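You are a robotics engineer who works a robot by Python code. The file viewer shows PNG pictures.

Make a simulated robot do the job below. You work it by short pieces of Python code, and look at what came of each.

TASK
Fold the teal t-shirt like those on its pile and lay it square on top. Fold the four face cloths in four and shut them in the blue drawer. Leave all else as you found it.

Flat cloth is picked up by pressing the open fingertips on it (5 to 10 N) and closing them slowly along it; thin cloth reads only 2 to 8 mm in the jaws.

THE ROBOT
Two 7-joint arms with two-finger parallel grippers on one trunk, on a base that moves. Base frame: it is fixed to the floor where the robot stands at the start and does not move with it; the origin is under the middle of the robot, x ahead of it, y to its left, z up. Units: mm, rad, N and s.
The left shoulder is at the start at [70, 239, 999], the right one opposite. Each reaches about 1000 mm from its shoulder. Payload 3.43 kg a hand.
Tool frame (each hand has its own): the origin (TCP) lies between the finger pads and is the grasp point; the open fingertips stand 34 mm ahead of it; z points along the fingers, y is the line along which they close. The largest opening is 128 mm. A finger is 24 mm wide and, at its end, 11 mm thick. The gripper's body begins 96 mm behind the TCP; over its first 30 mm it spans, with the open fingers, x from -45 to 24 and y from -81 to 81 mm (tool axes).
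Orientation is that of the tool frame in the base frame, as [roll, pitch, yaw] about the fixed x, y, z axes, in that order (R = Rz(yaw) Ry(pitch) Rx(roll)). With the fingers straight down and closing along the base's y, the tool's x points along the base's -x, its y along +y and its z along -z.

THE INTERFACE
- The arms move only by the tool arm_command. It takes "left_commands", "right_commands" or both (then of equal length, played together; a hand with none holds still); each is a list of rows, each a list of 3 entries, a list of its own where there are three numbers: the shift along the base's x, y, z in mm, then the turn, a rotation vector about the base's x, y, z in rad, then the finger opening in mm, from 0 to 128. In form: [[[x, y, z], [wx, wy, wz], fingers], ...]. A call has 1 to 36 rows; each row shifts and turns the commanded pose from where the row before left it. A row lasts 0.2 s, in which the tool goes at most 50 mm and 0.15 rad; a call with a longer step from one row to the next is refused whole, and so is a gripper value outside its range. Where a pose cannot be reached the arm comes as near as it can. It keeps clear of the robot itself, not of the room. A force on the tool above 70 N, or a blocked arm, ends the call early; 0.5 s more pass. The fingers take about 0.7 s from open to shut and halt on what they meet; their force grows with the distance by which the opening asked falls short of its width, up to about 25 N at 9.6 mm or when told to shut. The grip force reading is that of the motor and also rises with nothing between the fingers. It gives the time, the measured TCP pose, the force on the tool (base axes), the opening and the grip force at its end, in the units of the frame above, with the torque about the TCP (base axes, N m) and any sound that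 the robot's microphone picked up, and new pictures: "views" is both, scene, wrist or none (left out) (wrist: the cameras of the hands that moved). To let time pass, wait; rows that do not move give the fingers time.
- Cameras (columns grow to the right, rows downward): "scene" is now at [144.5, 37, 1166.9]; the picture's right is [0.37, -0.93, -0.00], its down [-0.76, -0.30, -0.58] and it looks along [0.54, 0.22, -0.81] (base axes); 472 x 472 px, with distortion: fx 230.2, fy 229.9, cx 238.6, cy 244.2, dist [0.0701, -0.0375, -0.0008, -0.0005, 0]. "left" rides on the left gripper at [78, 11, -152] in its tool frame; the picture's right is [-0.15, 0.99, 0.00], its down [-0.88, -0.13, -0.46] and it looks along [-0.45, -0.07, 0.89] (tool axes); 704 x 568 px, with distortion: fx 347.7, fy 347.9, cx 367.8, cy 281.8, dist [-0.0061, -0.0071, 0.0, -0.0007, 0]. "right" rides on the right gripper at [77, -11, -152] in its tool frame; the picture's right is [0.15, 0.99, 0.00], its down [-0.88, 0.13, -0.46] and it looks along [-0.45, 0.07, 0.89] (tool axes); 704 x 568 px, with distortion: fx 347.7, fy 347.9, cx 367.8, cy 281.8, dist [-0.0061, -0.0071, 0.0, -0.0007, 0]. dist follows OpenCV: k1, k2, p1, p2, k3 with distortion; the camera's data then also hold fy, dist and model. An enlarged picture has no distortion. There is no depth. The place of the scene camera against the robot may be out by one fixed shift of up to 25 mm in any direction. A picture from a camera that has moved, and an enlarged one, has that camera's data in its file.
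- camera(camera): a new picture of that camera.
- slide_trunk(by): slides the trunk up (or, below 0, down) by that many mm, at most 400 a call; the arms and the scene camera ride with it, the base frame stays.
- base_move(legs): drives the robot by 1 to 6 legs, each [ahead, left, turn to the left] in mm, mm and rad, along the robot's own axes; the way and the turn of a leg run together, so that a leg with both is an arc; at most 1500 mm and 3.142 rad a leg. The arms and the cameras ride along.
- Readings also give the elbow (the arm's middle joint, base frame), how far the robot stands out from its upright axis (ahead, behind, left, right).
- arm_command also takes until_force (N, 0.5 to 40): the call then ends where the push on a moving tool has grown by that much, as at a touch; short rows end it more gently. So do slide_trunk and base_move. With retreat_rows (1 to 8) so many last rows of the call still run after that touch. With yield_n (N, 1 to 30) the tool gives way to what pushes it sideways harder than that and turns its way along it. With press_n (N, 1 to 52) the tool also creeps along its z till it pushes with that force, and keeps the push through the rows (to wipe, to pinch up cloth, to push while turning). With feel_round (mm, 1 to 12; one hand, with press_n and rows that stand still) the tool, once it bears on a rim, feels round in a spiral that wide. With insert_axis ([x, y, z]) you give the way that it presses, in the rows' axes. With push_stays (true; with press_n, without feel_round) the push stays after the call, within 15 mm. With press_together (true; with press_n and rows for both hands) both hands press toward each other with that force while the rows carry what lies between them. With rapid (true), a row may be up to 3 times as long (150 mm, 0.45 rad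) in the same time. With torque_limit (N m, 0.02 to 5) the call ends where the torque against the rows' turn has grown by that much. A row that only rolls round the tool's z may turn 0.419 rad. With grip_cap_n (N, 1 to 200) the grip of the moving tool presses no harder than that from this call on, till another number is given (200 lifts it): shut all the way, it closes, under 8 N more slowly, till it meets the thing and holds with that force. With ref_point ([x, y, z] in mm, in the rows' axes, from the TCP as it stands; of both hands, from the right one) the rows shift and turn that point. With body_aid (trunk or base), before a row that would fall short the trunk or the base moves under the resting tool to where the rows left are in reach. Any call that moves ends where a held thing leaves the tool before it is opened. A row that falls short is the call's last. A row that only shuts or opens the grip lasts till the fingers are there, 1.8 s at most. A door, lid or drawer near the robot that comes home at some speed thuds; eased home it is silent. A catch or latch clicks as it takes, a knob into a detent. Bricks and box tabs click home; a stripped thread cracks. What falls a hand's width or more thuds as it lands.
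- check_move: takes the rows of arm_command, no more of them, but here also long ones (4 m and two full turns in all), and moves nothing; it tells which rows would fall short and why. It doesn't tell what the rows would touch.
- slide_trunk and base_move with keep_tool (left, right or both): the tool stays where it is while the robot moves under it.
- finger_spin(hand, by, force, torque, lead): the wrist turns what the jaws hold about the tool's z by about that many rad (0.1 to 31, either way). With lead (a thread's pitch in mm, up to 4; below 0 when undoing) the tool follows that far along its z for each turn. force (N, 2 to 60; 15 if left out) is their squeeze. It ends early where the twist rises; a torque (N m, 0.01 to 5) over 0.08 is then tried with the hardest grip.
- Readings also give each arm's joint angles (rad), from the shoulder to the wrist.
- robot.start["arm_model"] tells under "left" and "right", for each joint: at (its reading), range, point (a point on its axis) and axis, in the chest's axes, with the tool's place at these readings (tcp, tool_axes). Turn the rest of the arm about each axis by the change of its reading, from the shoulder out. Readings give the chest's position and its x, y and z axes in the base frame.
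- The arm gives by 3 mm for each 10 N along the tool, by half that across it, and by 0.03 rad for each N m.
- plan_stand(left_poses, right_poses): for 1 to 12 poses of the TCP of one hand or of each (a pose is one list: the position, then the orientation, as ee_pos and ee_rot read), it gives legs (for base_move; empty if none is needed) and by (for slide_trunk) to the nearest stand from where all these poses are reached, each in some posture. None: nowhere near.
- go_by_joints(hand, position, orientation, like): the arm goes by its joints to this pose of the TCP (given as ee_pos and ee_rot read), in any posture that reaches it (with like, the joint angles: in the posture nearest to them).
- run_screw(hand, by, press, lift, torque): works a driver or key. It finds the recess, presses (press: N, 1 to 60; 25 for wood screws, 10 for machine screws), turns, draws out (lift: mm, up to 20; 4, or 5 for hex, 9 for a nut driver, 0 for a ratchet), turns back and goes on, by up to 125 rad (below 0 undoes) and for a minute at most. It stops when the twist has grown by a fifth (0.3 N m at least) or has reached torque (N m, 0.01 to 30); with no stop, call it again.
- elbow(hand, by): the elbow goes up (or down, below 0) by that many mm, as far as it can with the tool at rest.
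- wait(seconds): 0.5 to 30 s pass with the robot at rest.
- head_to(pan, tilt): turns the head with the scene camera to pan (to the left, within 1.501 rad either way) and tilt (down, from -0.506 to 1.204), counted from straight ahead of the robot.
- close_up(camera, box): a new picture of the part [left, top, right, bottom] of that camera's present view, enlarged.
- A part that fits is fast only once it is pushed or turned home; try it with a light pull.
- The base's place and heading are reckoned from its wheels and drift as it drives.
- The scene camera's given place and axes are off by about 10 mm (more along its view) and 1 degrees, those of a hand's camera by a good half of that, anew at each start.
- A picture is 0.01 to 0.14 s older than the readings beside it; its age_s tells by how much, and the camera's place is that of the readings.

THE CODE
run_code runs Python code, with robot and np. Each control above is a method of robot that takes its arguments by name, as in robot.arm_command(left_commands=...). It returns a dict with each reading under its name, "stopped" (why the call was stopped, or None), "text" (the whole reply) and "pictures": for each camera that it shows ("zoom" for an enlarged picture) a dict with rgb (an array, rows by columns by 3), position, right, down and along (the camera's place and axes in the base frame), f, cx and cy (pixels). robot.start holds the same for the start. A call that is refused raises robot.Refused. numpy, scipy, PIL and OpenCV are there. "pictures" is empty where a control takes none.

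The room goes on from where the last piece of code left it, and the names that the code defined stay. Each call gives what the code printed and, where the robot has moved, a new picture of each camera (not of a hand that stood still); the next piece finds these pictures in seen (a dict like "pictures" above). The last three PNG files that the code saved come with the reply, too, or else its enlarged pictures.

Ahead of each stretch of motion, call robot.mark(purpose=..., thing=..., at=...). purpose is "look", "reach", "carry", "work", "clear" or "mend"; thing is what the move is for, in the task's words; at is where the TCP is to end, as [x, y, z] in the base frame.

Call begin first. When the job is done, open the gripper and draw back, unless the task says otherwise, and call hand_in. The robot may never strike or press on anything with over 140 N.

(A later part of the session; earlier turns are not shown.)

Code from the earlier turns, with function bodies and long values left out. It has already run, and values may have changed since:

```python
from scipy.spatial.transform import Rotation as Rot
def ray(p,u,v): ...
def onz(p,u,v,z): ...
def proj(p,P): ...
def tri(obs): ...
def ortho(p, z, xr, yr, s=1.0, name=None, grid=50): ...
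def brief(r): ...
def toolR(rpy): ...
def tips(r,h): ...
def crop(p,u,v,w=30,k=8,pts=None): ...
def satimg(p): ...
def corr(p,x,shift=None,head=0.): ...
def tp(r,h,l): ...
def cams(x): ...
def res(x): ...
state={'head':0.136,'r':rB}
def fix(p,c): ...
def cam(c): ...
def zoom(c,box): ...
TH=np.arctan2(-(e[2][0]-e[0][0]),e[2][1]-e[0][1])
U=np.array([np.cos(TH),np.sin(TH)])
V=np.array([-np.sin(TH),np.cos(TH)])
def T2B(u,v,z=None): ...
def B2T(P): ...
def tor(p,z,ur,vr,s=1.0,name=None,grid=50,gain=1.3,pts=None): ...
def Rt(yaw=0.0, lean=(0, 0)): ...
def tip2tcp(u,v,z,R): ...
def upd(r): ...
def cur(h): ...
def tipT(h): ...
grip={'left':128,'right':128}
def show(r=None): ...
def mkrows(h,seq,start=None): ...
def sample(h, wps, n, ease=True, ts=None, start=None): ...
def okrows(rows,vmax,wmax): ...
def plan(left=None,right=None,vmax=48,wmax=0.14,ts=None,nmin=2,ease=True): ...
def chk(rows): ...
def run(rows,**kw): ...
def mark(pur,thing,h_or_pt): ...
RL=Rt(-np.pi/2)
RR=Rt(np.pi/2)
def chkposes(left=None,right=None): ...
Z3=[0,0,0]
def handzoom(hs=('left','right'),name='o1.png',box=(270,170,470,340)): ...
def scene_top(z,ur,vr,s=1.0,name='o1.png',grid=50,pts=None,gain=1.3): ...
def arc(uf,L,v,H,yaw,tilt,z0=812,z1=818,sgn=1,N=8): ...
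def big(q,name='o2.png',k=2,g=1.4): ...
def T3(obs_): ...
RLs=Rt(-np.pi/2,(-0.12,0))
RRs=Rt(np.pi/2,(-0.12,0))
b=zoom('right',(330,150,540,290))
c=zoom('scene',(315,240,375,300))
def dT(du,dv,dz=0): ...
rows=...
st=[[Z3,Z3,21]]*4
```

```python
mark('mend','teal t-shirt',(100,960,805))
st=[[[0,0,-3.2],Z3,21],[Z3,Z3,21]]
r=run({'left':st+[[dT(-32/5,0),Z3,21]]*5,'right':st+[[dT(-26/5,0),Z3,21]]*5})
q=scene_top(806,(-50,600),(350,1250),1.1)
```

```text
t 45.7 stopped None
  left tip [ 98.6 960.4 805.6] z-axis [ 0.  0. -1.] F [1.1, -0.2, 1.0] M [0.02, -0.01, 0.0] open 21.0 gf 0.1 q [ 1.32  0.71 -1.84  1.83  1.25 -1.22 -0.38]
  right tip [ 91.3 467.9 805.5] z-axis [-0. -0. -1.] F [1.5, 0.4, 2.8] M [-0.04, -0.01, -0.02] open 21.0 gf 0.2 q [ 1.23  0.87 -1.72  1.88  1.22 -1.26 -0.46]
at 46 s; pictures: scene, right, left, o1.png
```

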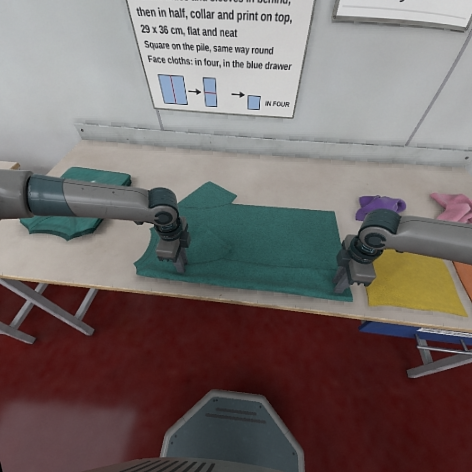

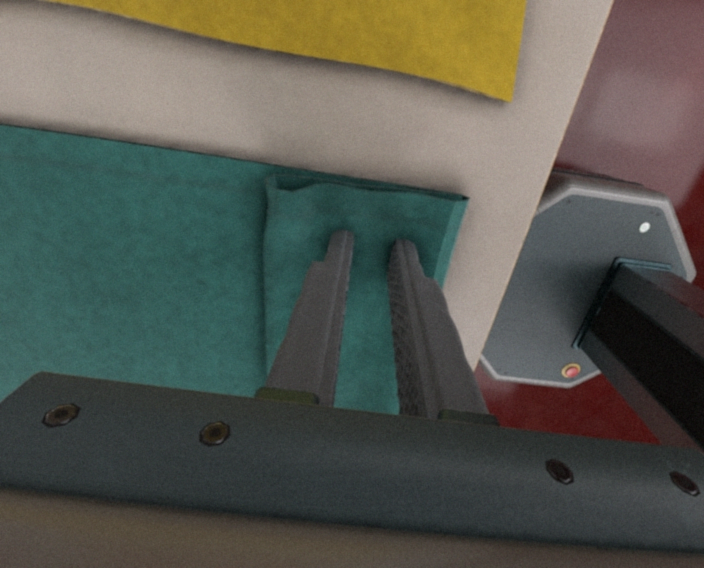

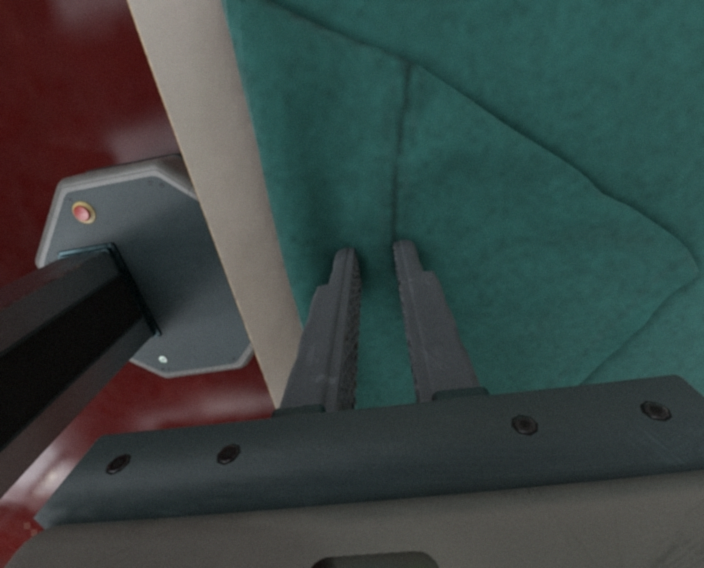

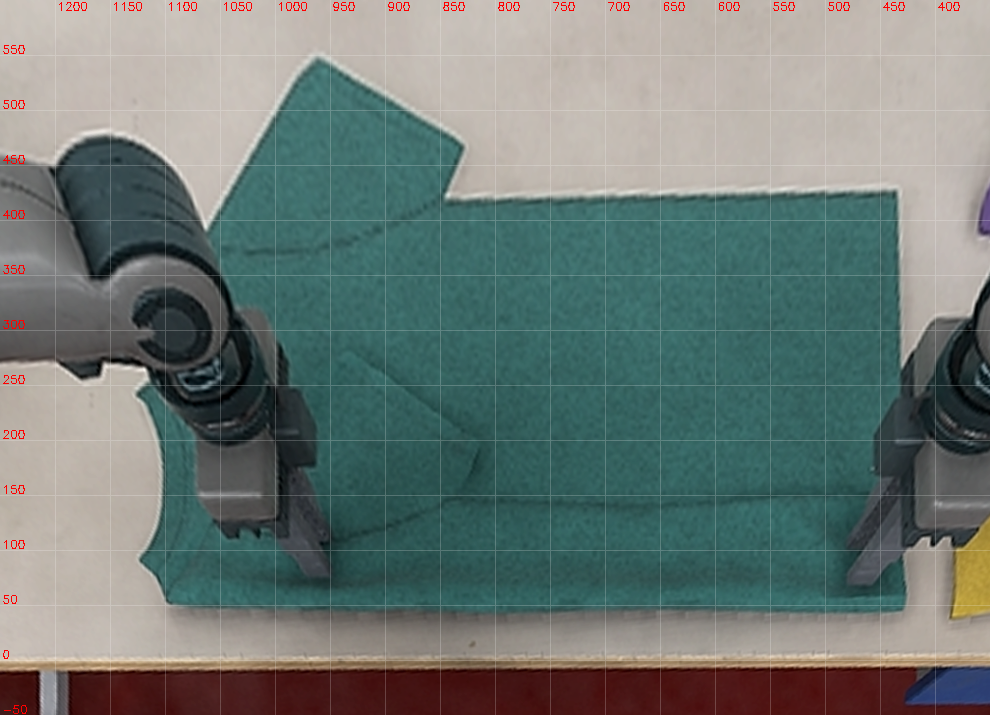

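```python
mark('clear','teal t-shirt',(290,958,900))
rows=plan(left=[((102,960,835),RL,34),((290,956,900),RL,34)],right=[((95,468,835),RR,34),((190,455,900),RR,34)],vmax=45,ts=[0.3,1])
r=run(rows)
mark('reach','teal t-shirt',(490,958,900))
r=upd(robot.base_move(legs=[[200,-4,0]]));show(r);print(r['robot x, y, heading'],B2T(r['robot x, y, heading'][:2]))
q=scene_top(802,(-50,650),(350,1250),1.1)
```

```text
t 48.0 stopped None
  left tip [289.1 955.  899.5] z-axis [-0.01  0.   -1.  ] F [-0.6, -0.5, 0.1] M [0.07, -0.11, 0.0] open 33.8 gf 0.1 q [ 1.45  0.45 -1.7   1.16  1.55 -1.36 -0.88]
  right tip [189.  455.2 899.4] z-axis [-0.  0. -1.] F [0.4, 0.3, 0.4] M [-0.04, 0.06, -0.01] open 33.8 gf 0.1 q [ 1.4   0.8  -1.65  1.66  1.43 -1.38 -0.68]
t 50.9 stopped None
  left tip [490.  957.2 899.2] z-axis [-0.01  0.   -1.  ] F [0.2, 0.3, -0.1] M [-0.05, 0.04, -0.01] open 33.8 gf 0.1 q [ 1.45  0.45 -1.71  1.16  1.55 -1.36 -0.88]
  right tip [391.2 456.1 899.1] z-axis [-0.  0. -1.] F [0.1, -0.1, 0.6] M [0.0, -0.03, 0.0] open 33.8 gf 0.0 q [ 1.4   0.81 -1.65  1.66  1.43 -1.38 -0.67]
[140.6, 755.7, 0.137] [-246.302  734.542]
at 51 s; pictures: scene, right, left, o1.png
```

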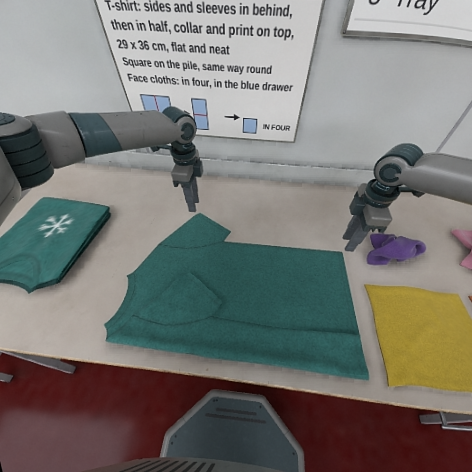

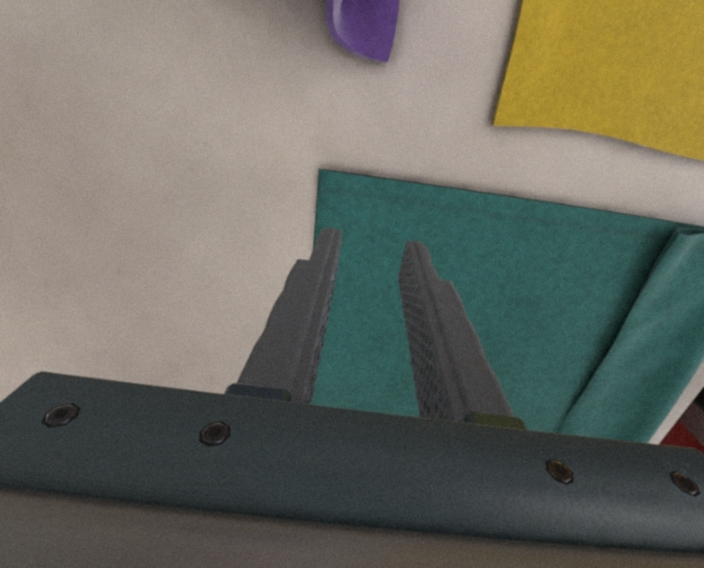

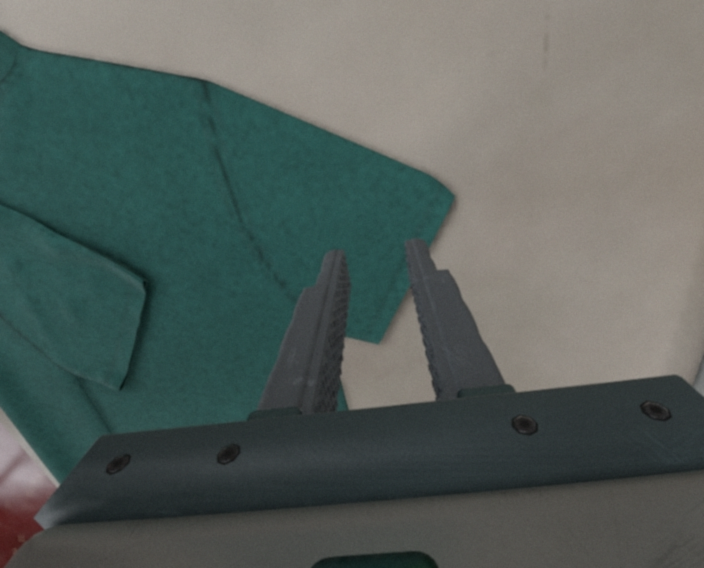

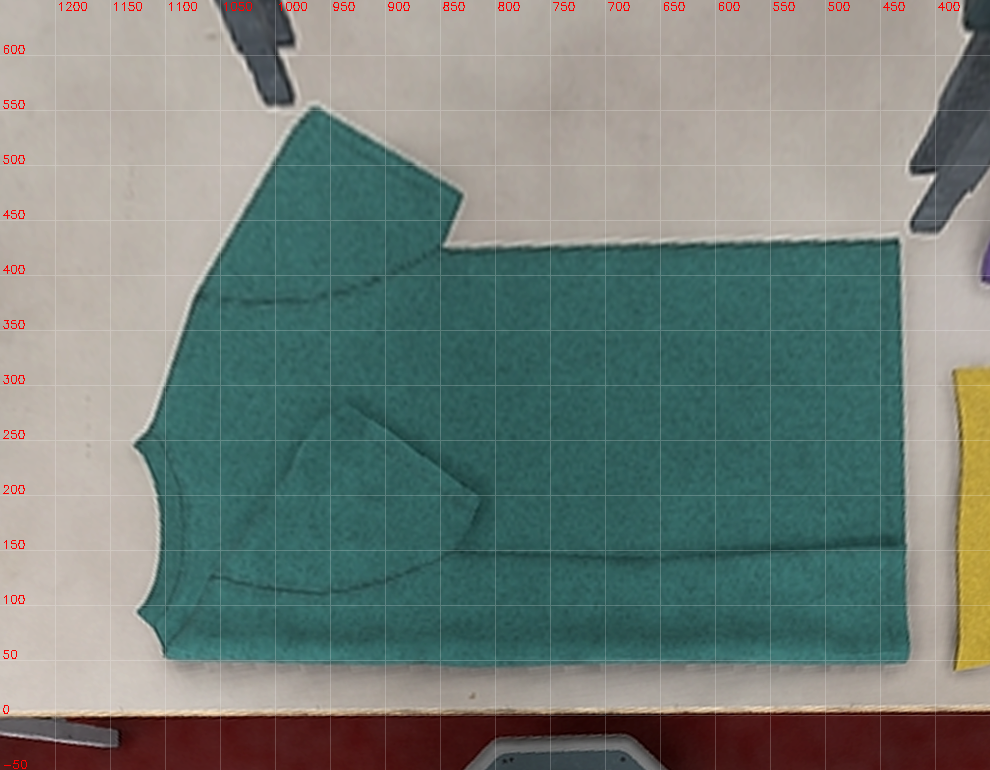

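```python
cl,cr=cam('left'),cam('right')
def px(p,u,v,z=802): return B2T(onz(p,u,v,z)).round(1)
print(px(cl,456,199),px(cl,379,344),px(cr,319,169))
chkposes(left=[((519,963,830),RL,34),((519,963,802),RL,34),((346,963,950),RL,0),((200,963,822),Rt(-np.pi/2,(0.5,0)),0),((130,963,815),Rt(-np.pi/2,(0.1,0)),0)],
 right=[((403,455,830),RR,34),((403,455,802),RR,34),((341,455,850),RR,0),((296,455,820),Rt(np.pi/2,(0.9,0)),0),((250,455,850),Rt(np.pi/2,(0.9,0)),0)])
```

```text
[556.3 962.4 802. ] [475.4 829.5 802. ] [434.2 431.7 802. ]
every row is in reach
at 51 s; pictures: scene
```

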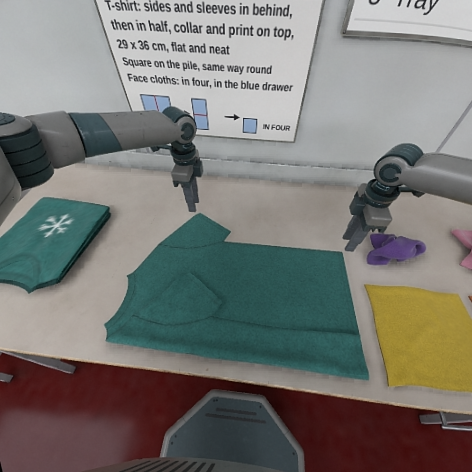

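```python
def press(hs,f=7,dz=0,n=3):
    r=run({h:[[[0,0,-dz],Z3,grip[h]]]+[[Z3,Z3,grip[h]]]*n for h in hs},press_n=f)
    k=0
    while min(r[h+'_contact_force'][2] for h in hs)<f-2.5 and k<2:
        r=run({h:[[Z3,Z3,grip[h]]]*3 for h in hs},press_n=f);k+=1
    return r
def shut(shifts,f=7,step=6.,end=4.):
    # shifts: hand -> unit (du,dv) toward the finger that is to stay still, or (0,0)
    n=max(int(np.ceil(grip[h]/step)) for h in shifts);rows={}
    for h,(du,dv) in shifts.items():
        o=np.linspace(grip[h],0,n+1);rows[h]=[]
        for i in range(n):
            d=(max(o[i],end)-max(o[i+1],end))/2
            rows[h].append([dT(du*d,dv*d),Z3,float(o[i+1])])
        rows[h].append([Z3,Z3,0])
    return run(rows,press_n=f)
mark('reach','teal t-shirt',(522,962,802))
r=run(plan(left=[((520,962,845),RL,34),((523,962,810),RL,34)],right=[((404,453,845),RR,34),((406,453,810),RR,34)],vmax=35))
r=press(['left','right'],dz=5)
r=shut({'left':(-1,0),'right':(-1,0)})
handzoom()
```

```text
t 52.2 stopped None
  left tip [522.8 962.3 810.1] z-axis [-0.  0. -1.] F [-0.1, -0.2, 0.6] M [0.05, -0.03, 0.0] open 33.8 gf 0.0 q [ 1.31  0.31 -1.68  0.8   1.52 -1.26 -1.08]
  right tip [405.6 453.3 810.7] z-axis [-0.  0. -1.] F [0.1, 0.0, 0.8] M [-0.01, -0.03, -0.01] open 33.8 gf 0.0 q [ 1.26  0.74 -1.66  1.49  1.36 -1.26 -0.74]
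t 53.2 stopped None
  left tip [523.3 961.9 802.4] z-axis [ 0.  0. -1.] F [-0.4, 0.0, 8.6] M [0.0, -0.05, 0.01] open 33.8 gf 0.0 q [ 1.3   0.29 -1.67  0.77  1.51 -1.25 -1.09]
  right tip [405.7 453.  802.8] z-axis [ 0. -0. -1.] F [0.4, -0.5, 8.8] M [-0.13, 0.09, 0.01] open 33.8 gf 0.1 q [ 1.25  0.73 -1.66  1.47  1.35 -1.25 -0.75]
t 55.2 stopped None
  left tip [509.7 962.  802.6] z-axis [ 0. -0. -1.] F [1.8, -0.3, 6.6] M [0.02, 0.02, -0.02] open 2.7 gf 25.4 q [ 1.3   0.35 -1.68  0.89  1.49 -1.24 -1.03]
  right tip [392.5 453.6 802.9] z-axis [ 0.  0. -1.] F [2.1, 0.3, 7.0] M [-0.02, -0.02, 0.0] open 4.4 gf 24.3 q [ 1.24  0.76 -1.66  1.53  1.33 -1.25 -0.71]
at 55 s; pictures: scene, right, left, o1.png
```

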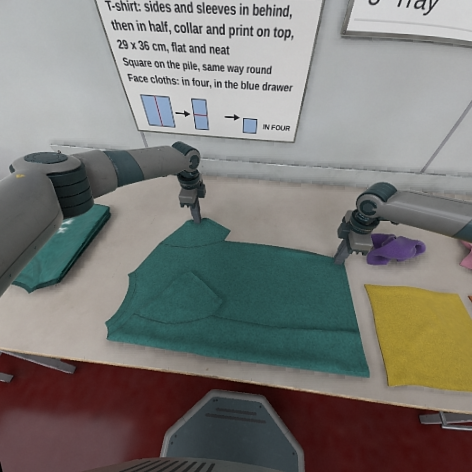

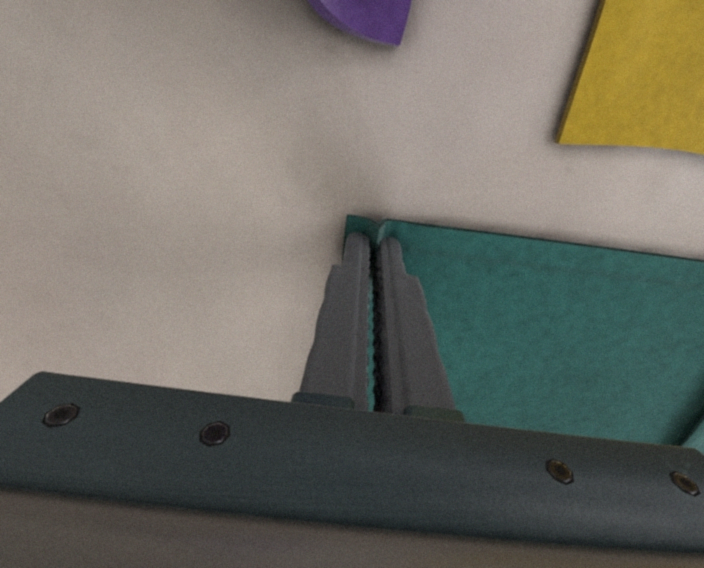

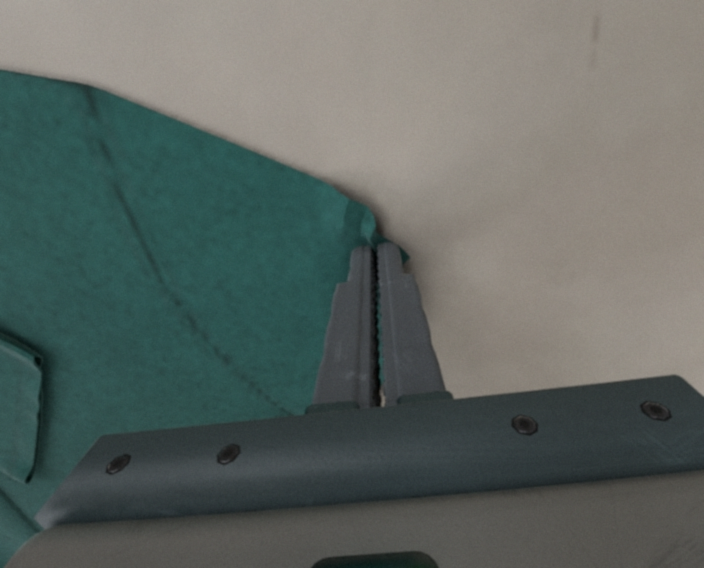

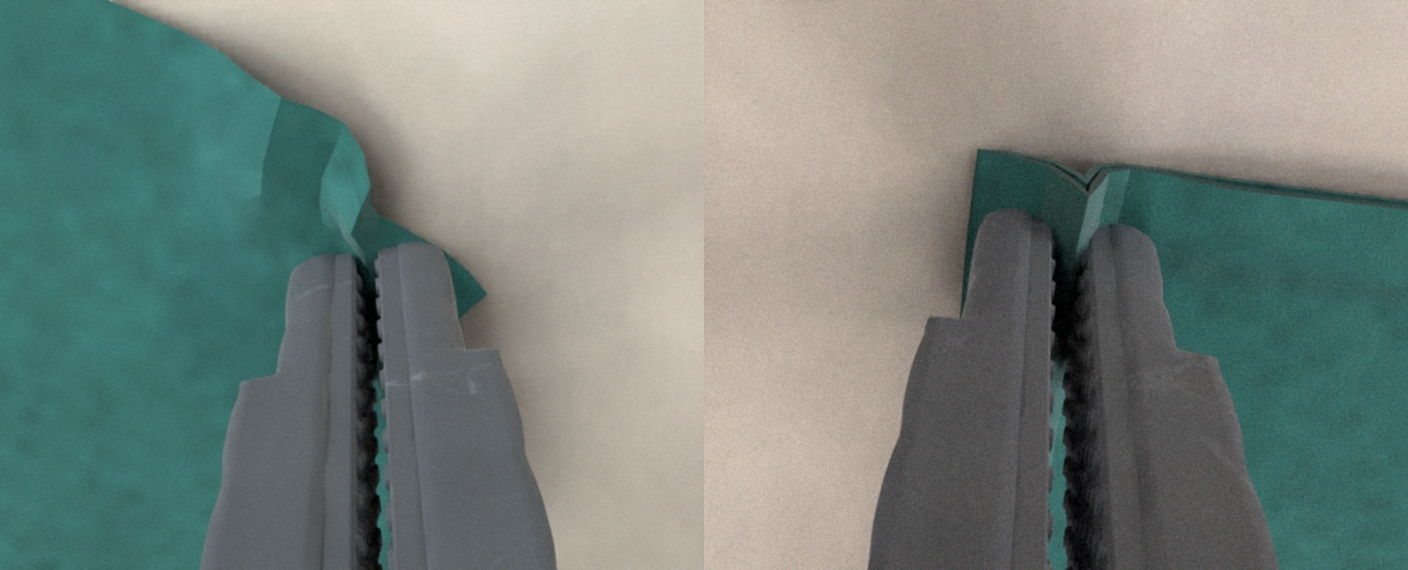

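```python
wl=arc(349,160,962,135,-np.pi/2,0.8,z0=806,z1=824,sgn=-1);wr=arc(344,48,453.5,50,np.pi/2,0.9,z0=806,z1=822,sgn=-1)
rows=plan(left=wl,right=wr,vmax=32,ts=np.arange(1,9))
chk(rows)
mark('work','teal t-shirt',(189,962,824))
r=run(rows)
q=scene_top(808,(-50,550),(350,1250),1.1)
```

```text
rows 21
left hand would fall short: row 15, 16, 17 (row 15: joint 4 at its end (1 is at the shoulder); short by 12.0 mm and 0.017 rad; another posture of the arm reaches the last pose; with body_aid the robot looks for a place from which the rows are in reach)
t 58.9 stopped None
  left tip [243.1 962.3 916.7] z-axis [ 0.57  0.01 -0.82] F [-0.3, 0.8, 1.3] M [-0.16, 0.14, -0.04] open 2.3 gf 24.3 q [ 1.24  0.88 -1.83  2.52  0.43 -1.53  0.14]
  right tip [308.1 453.2 850.2] z-axis [ 0.66 -0.01 -0.75] F [-1.6, 0.2, -1.2] M [-0.02, -0.24, -0.05] open 4.2 gf 23.3 q [ 0.99  1.05 -1.71  2.29  0.16 -1.25  0.04]
at 60 s; pictures: scene, right, left, o1.png
```

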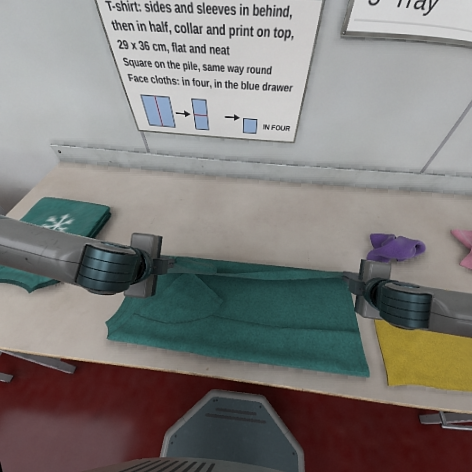

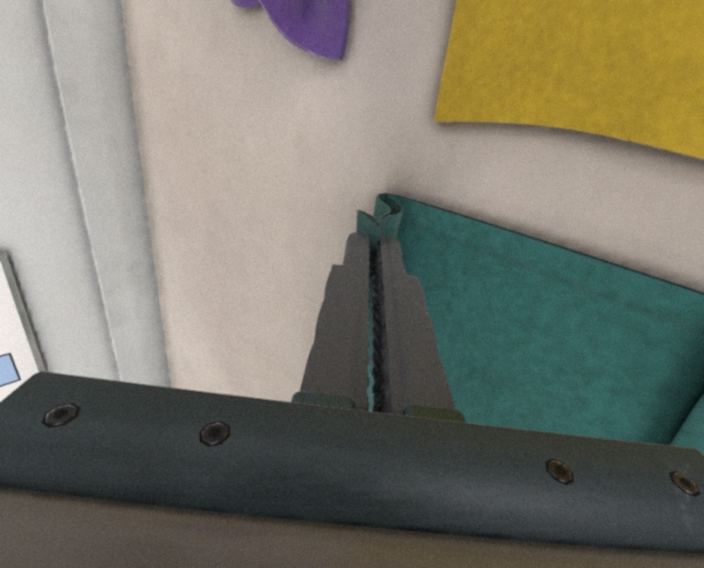

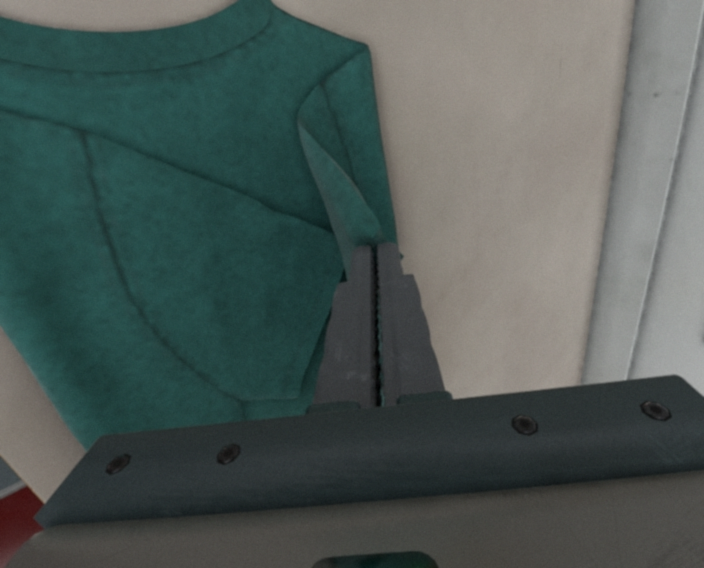

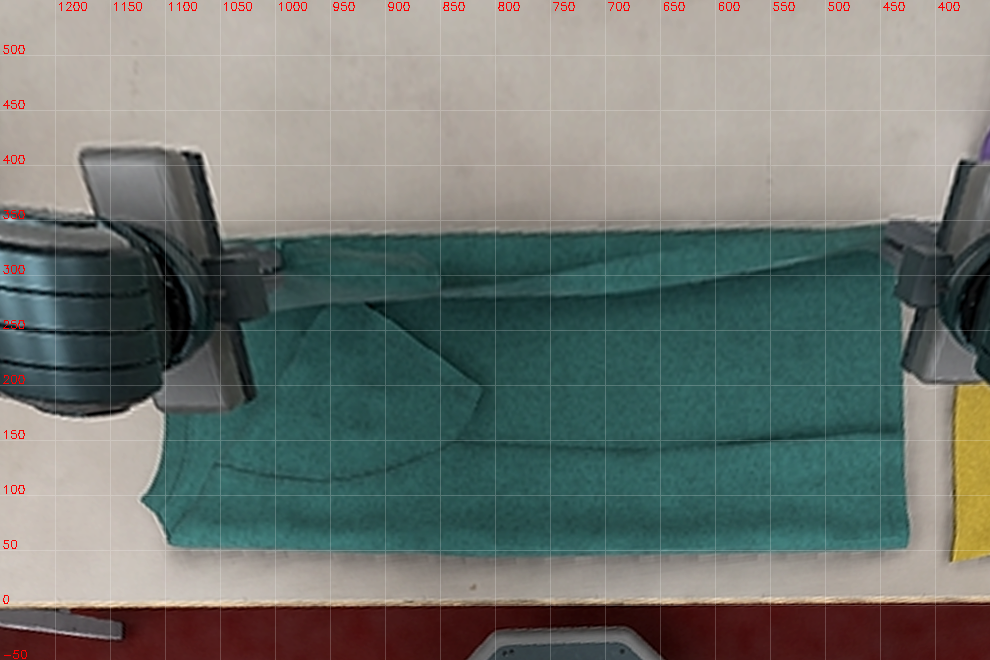

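```python
def chk(rows):
    n=len(next(iter(rows.values())))
    if n>36:
        k=int(np.ceil(n/36));new={}
        for h,x in rows.items():
            new[h]=[]
            for i in range(0,n,k):
                Q=Rot.identity()
                for y in x[i:i+k]: Q=Rot.from_rotvec(y[1])*Q
                new[h].append([list(map(float,np.sum([y[0] for y in x[i:i+k]],0))),list(map(float,Q.as_rotvec())),x[i:i+k][-1][2]])
        rows=new
    t=robot.check_move(**{h+'_commands':x for h,x in rows.items()})['text'];print('rows',n,t)
    return t.startswith('every row')
def go(rows,**kw):
    assert chk(rows),'not in reach'
    return run(rows,**kw)
RLt=Rt(-np.pi/2,(0.55,0));RRt=Rt(np.pi/2,(0.9,0))
rows=plan(left=[((208,962,875),RLt,0),((189,962,824),RLt,0)],right=[((300,453.5,838),RRt,0),((296,453.5,822),RRt,0)],vmax=25,ts=[1,2])
r=go(rows)
q=scene_top(808,(-50,550),(350,1250),1.1)
```

```text
rows 5 every row is in reach
t 61.1 stopped None
  left tip [188.8 961.7 823.9] z-axis [ 0.53 -0.   -0.85] F [-0.6, 0.8, 1.6] M [-0.16, 0.08, -0.05] open 2.3 gf 24.1 q [ 1.04  0.87 -1.94  2.45  0.19 -1.49  0.2 ]
  right tip [295.8 453.5 822.3] z-axis [ 0.78 -0.   -0.63] F [-2.3, -0.3, -1.1] M [-0.01, -0.25, -0.02] open 4.2 gf 23.6 q [ 0.82  1.03 -1.74  2.25 -0.24 -1.26  0.18]
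at 61 s; pictures: scene, right, left, o1.png
```

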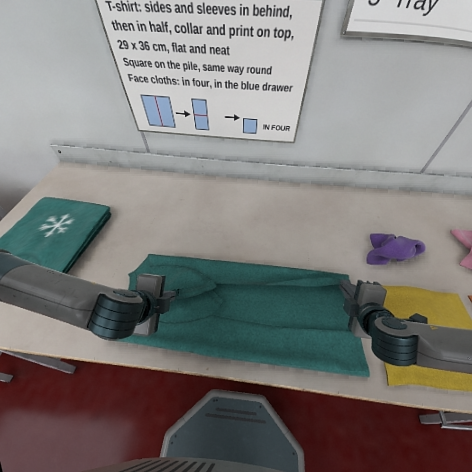

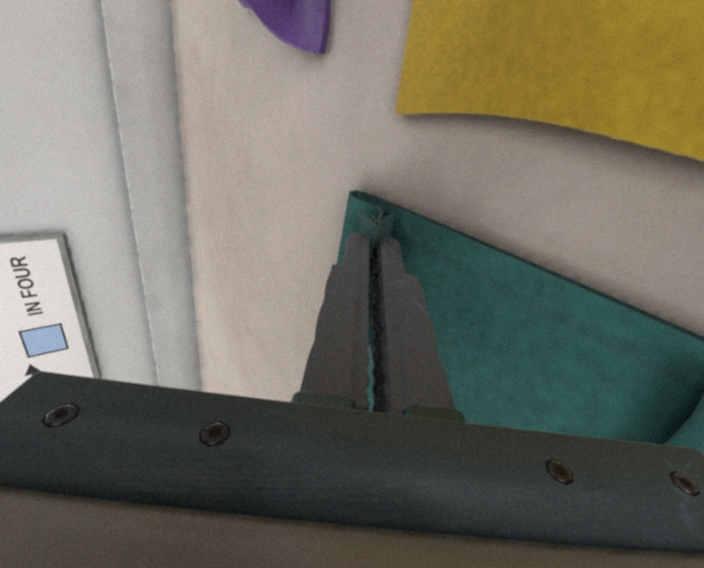

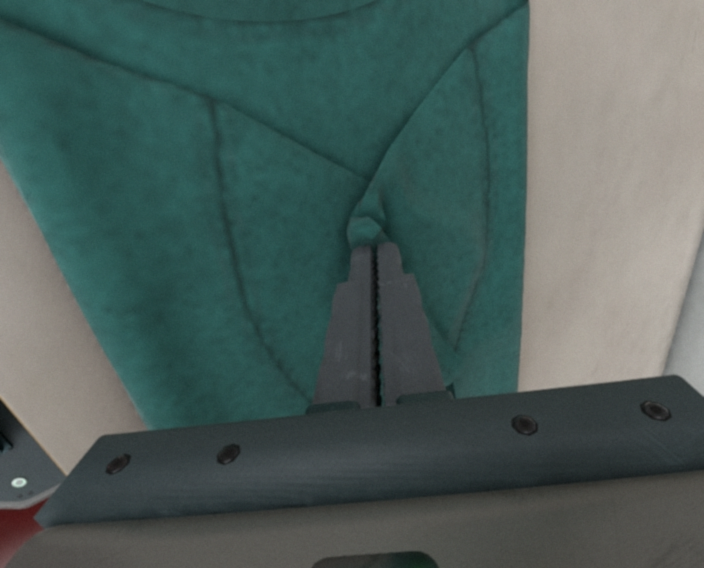

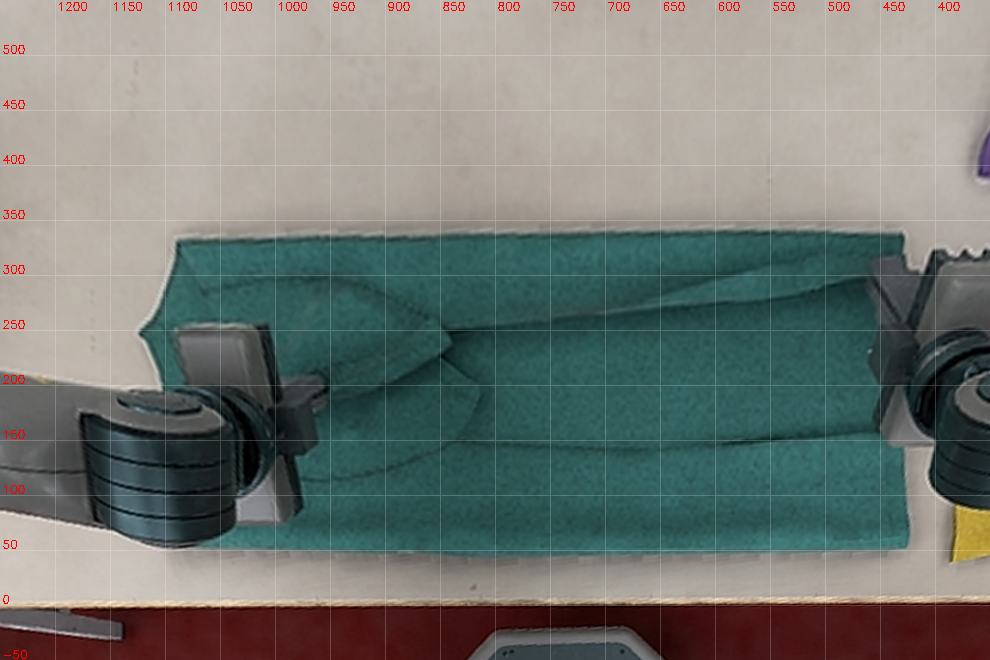

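```python
mark('clear','teal t-shirt',(186,962,828))
rows=plan(left=[((188,962,826),Rt(-np.pi/2,(0.42,0)),24)],right=[((291,453.5,828),RRt,26)],vmax=5,nmin=3)
r=go(rows)
handzoom()
big(zoom('scene',(130,230,370,350)),'o2.png',2.2,1.6)
```

```text
rows 3 every row is in reach
t 62.3 stopped None
  left tip [188.1 962.4 826.2] z-axis [ 0.41  0.   -0.91] F [0.0, 0.9, 0.9] M [-0.18, 0.11, -0.04] open 24.4 gf 0.0 q [ 1.13  0.87 -1.92  2.43  0.42 -1.43  0.17]
  right tip [291.3 453.2 827.9] z-axis [ 0.78  0.   -0.62] F [-1.9, -0.1, -1.0] M [-0.03, -0.22, -0.06] open 26.2 gf 0.1 q [ 0.81  1.04 -1.74  2.27 -0.25 -1.27  0.18]
at 62 s; pictures: scene, right, left, o1.png, o2.png
```

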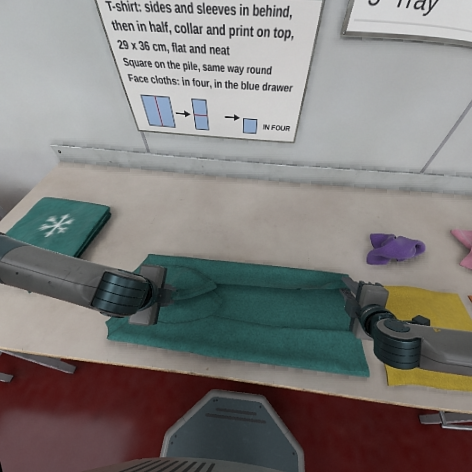

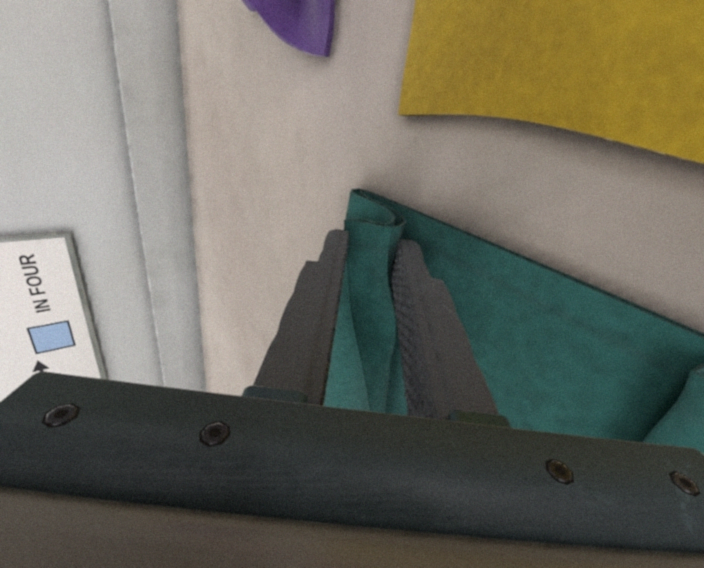

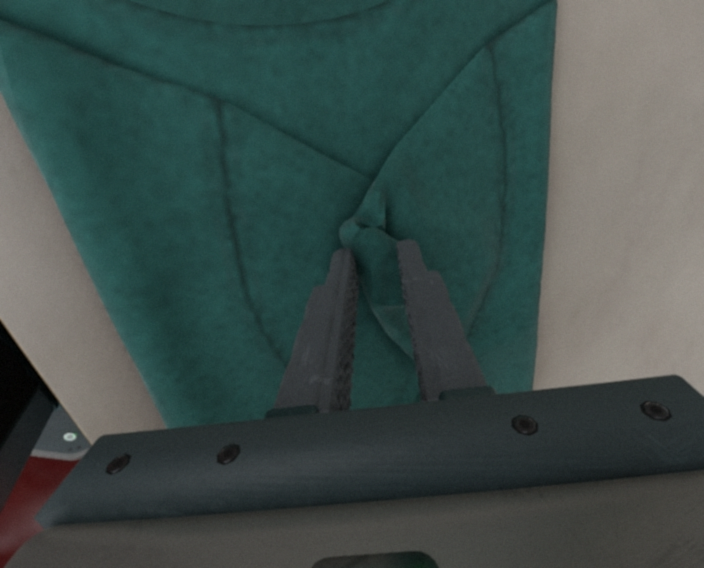

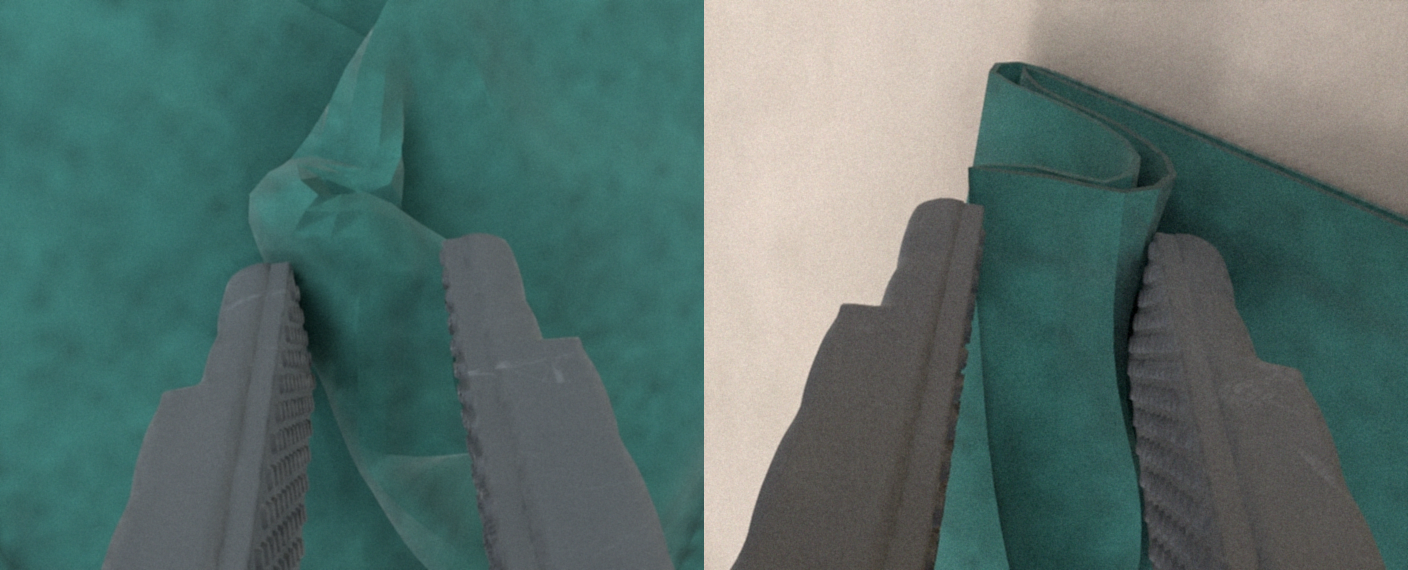

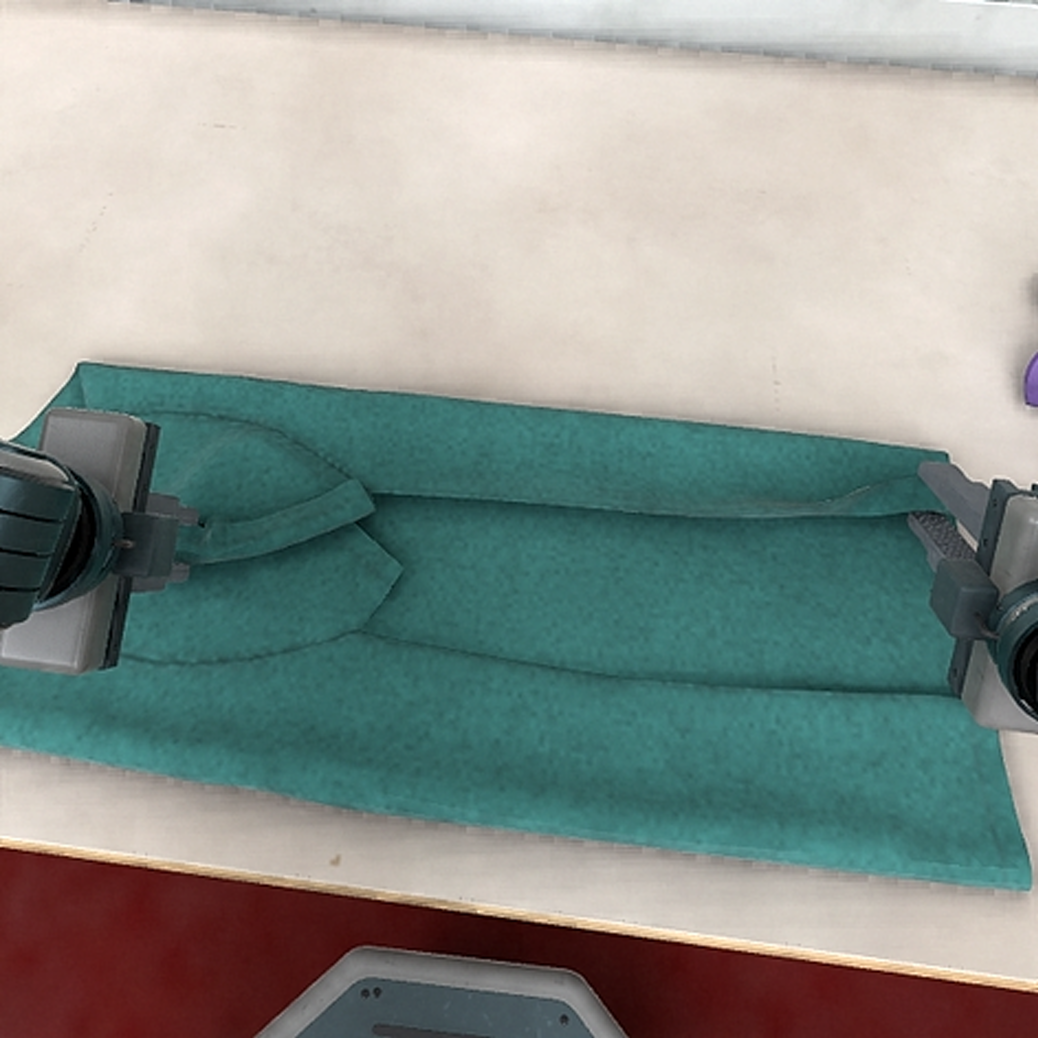

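```python
mark('clear','teal t-shirt',(115,965,870))
rows=plan(left=[((193,958,818),Rt(-np.pi/2,(0.12,0)),24),((160,955,816),Rt(-np.pi/2,(0.05,0)),24),((125,953,817),RL,24),((115,965,870),RL,30)],
 right=[((268,453.5,838),Rt(np.pi/2,(0.75,0)),30),((245,454,848),Rt(np.pi/2,(0.5,0)),34),((230,456,865),Rt(np.pi/2,(0.25,0)),34),((225,470,900),RR,34)],vmax=20,ts=[1,2,3,4],ease=False)
r=go(rows)
q=scene_top(808,(-50,450),(350,1250),1.1)
big(zoom('scene',(100,200,380,400)),'o2.png',2.2,1.6)
```

```text
rows 16 every row is in reach
t 66.3 stopped None
  left tip [114.5 965.1 869.7] z-axis [ 0.  0. -1.] F [-0.1, -0.1, 0.6] M [0.02, -0.02, -0.01] open 30.4 gf 0.0 q [ 1.31  0.89 -1.85  2.46  1.08 -1.41  0.04]
  right tip [225.  470.9 900.3] z-axis [-0. -0. -1.] F [-0.1, 0.0, 0.3] M [-0.03, -0.04, -0.02] open 35.3 gf 0.0 q [ 1.32  0.99 -1.65  2.21  1.28 -1.43 -0.3 ]
at 66 s; pictures: scene, right, left, o1.png, o2.png
```

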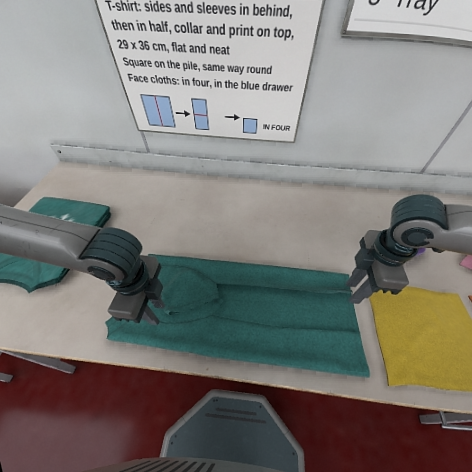

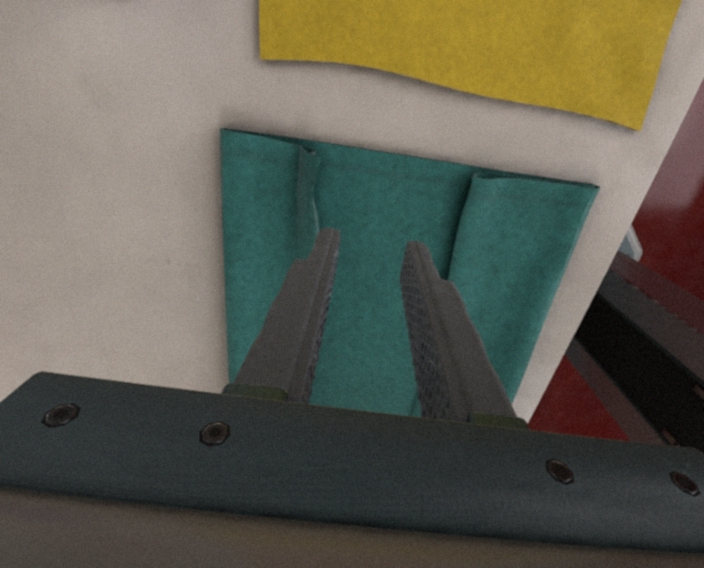

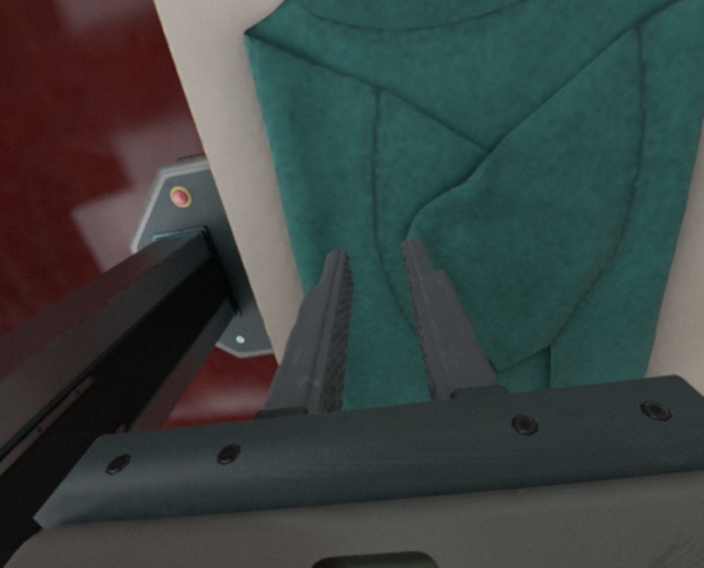

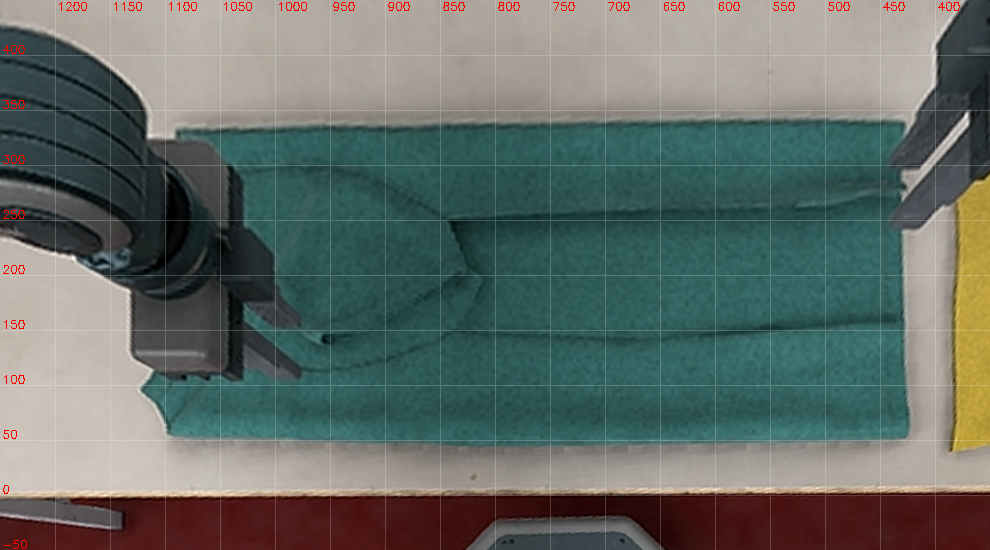

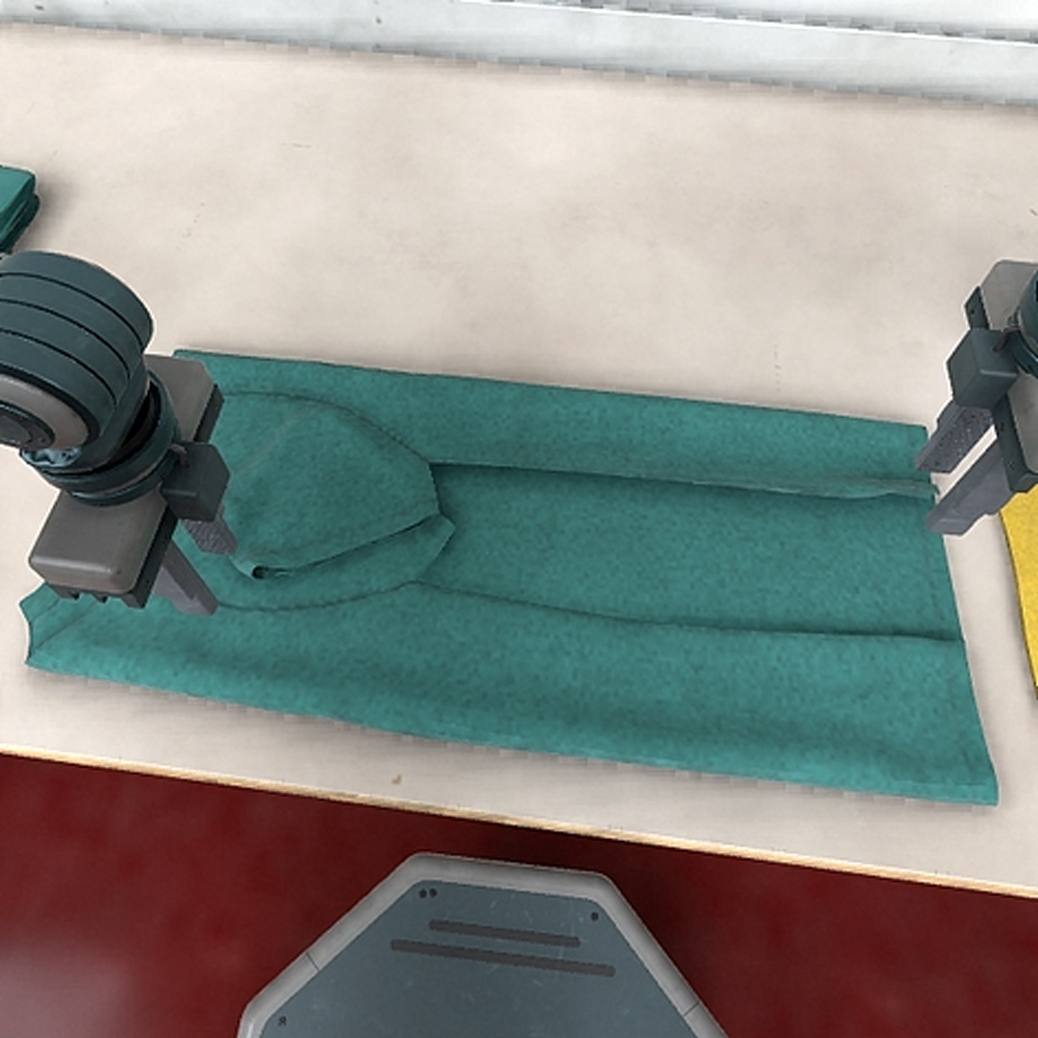

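```python
R0_=Rt(0)
chkposes(left=[((85,700,900),Rt(-0.7),40),((85,461,830),R0_,40),((85,461,804),R0_,0),((85,620,945),R0_,0),((85,762,1075),R0_,0)],
 right=[((290,465,900),Rt(0.7),40),((305,461,830),R0_,40),((305,461,804),R0_,0),((305,620,945),R0_,0),((305,762,1075),R0_,0)])
def chk_at(base,left=None,right=None,dz=0):
    # check poses as if the base stood at (u,v,heading in the table frame) with the trunk dz higher
    x,y,h=state['r']['robot x, y, heading'];Q=Rot.from_euler('z',h-(TH+base[2])).as_matrix();c=T2B(base[0],base[1],dz)
    rows={}
    for hd,w in(('left',left),('right',right)):
        if w: rows[hd+'_commands']=mkrows(hd,[(Q@(tip2tcp(*a,R)-c)+[x,y,0],Q@R,o) for a,R,o in w])
    t=robot.check_move(**rows)['text'];print(base,dz,t);return t.startswith('every')
Rf=Rt(0,(0,-0.6))
for b in [(-246,1000,0.02),(-280,1000,0.02)]:
    chk_at(b,left=[((85,762,1075),R0_,0),((85,900,950),Rt(0,(0,-0.3)),0),((85,1044,825),Rf,0),((85,1110,820),R0_,0)],right=[((305,762,1075),R0_,0),((305,900,950),Rt(0,(0,-0.3)),0),((305,1044,825),Rf,0),((305,1110,820),R0_,0)])
tor(cam('right'),808,(20,370),(380,620),2.4,'o1.png',20,1.6);
```

```text
left hand would fall short: row 2, 3 (row 2: the arm would meet the robot's body; short by 13.0 mm and 0.035 rad; another posture of the arm reaches the last pose; with body_aid the robot looks for a place from which the rows are in reach)
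(-246, 1000, 0.02) 0 every row is in reach
(-280, 1000, 0.02) 0 every row is in reach
at 66 s; pictures: scene, o1.png
```

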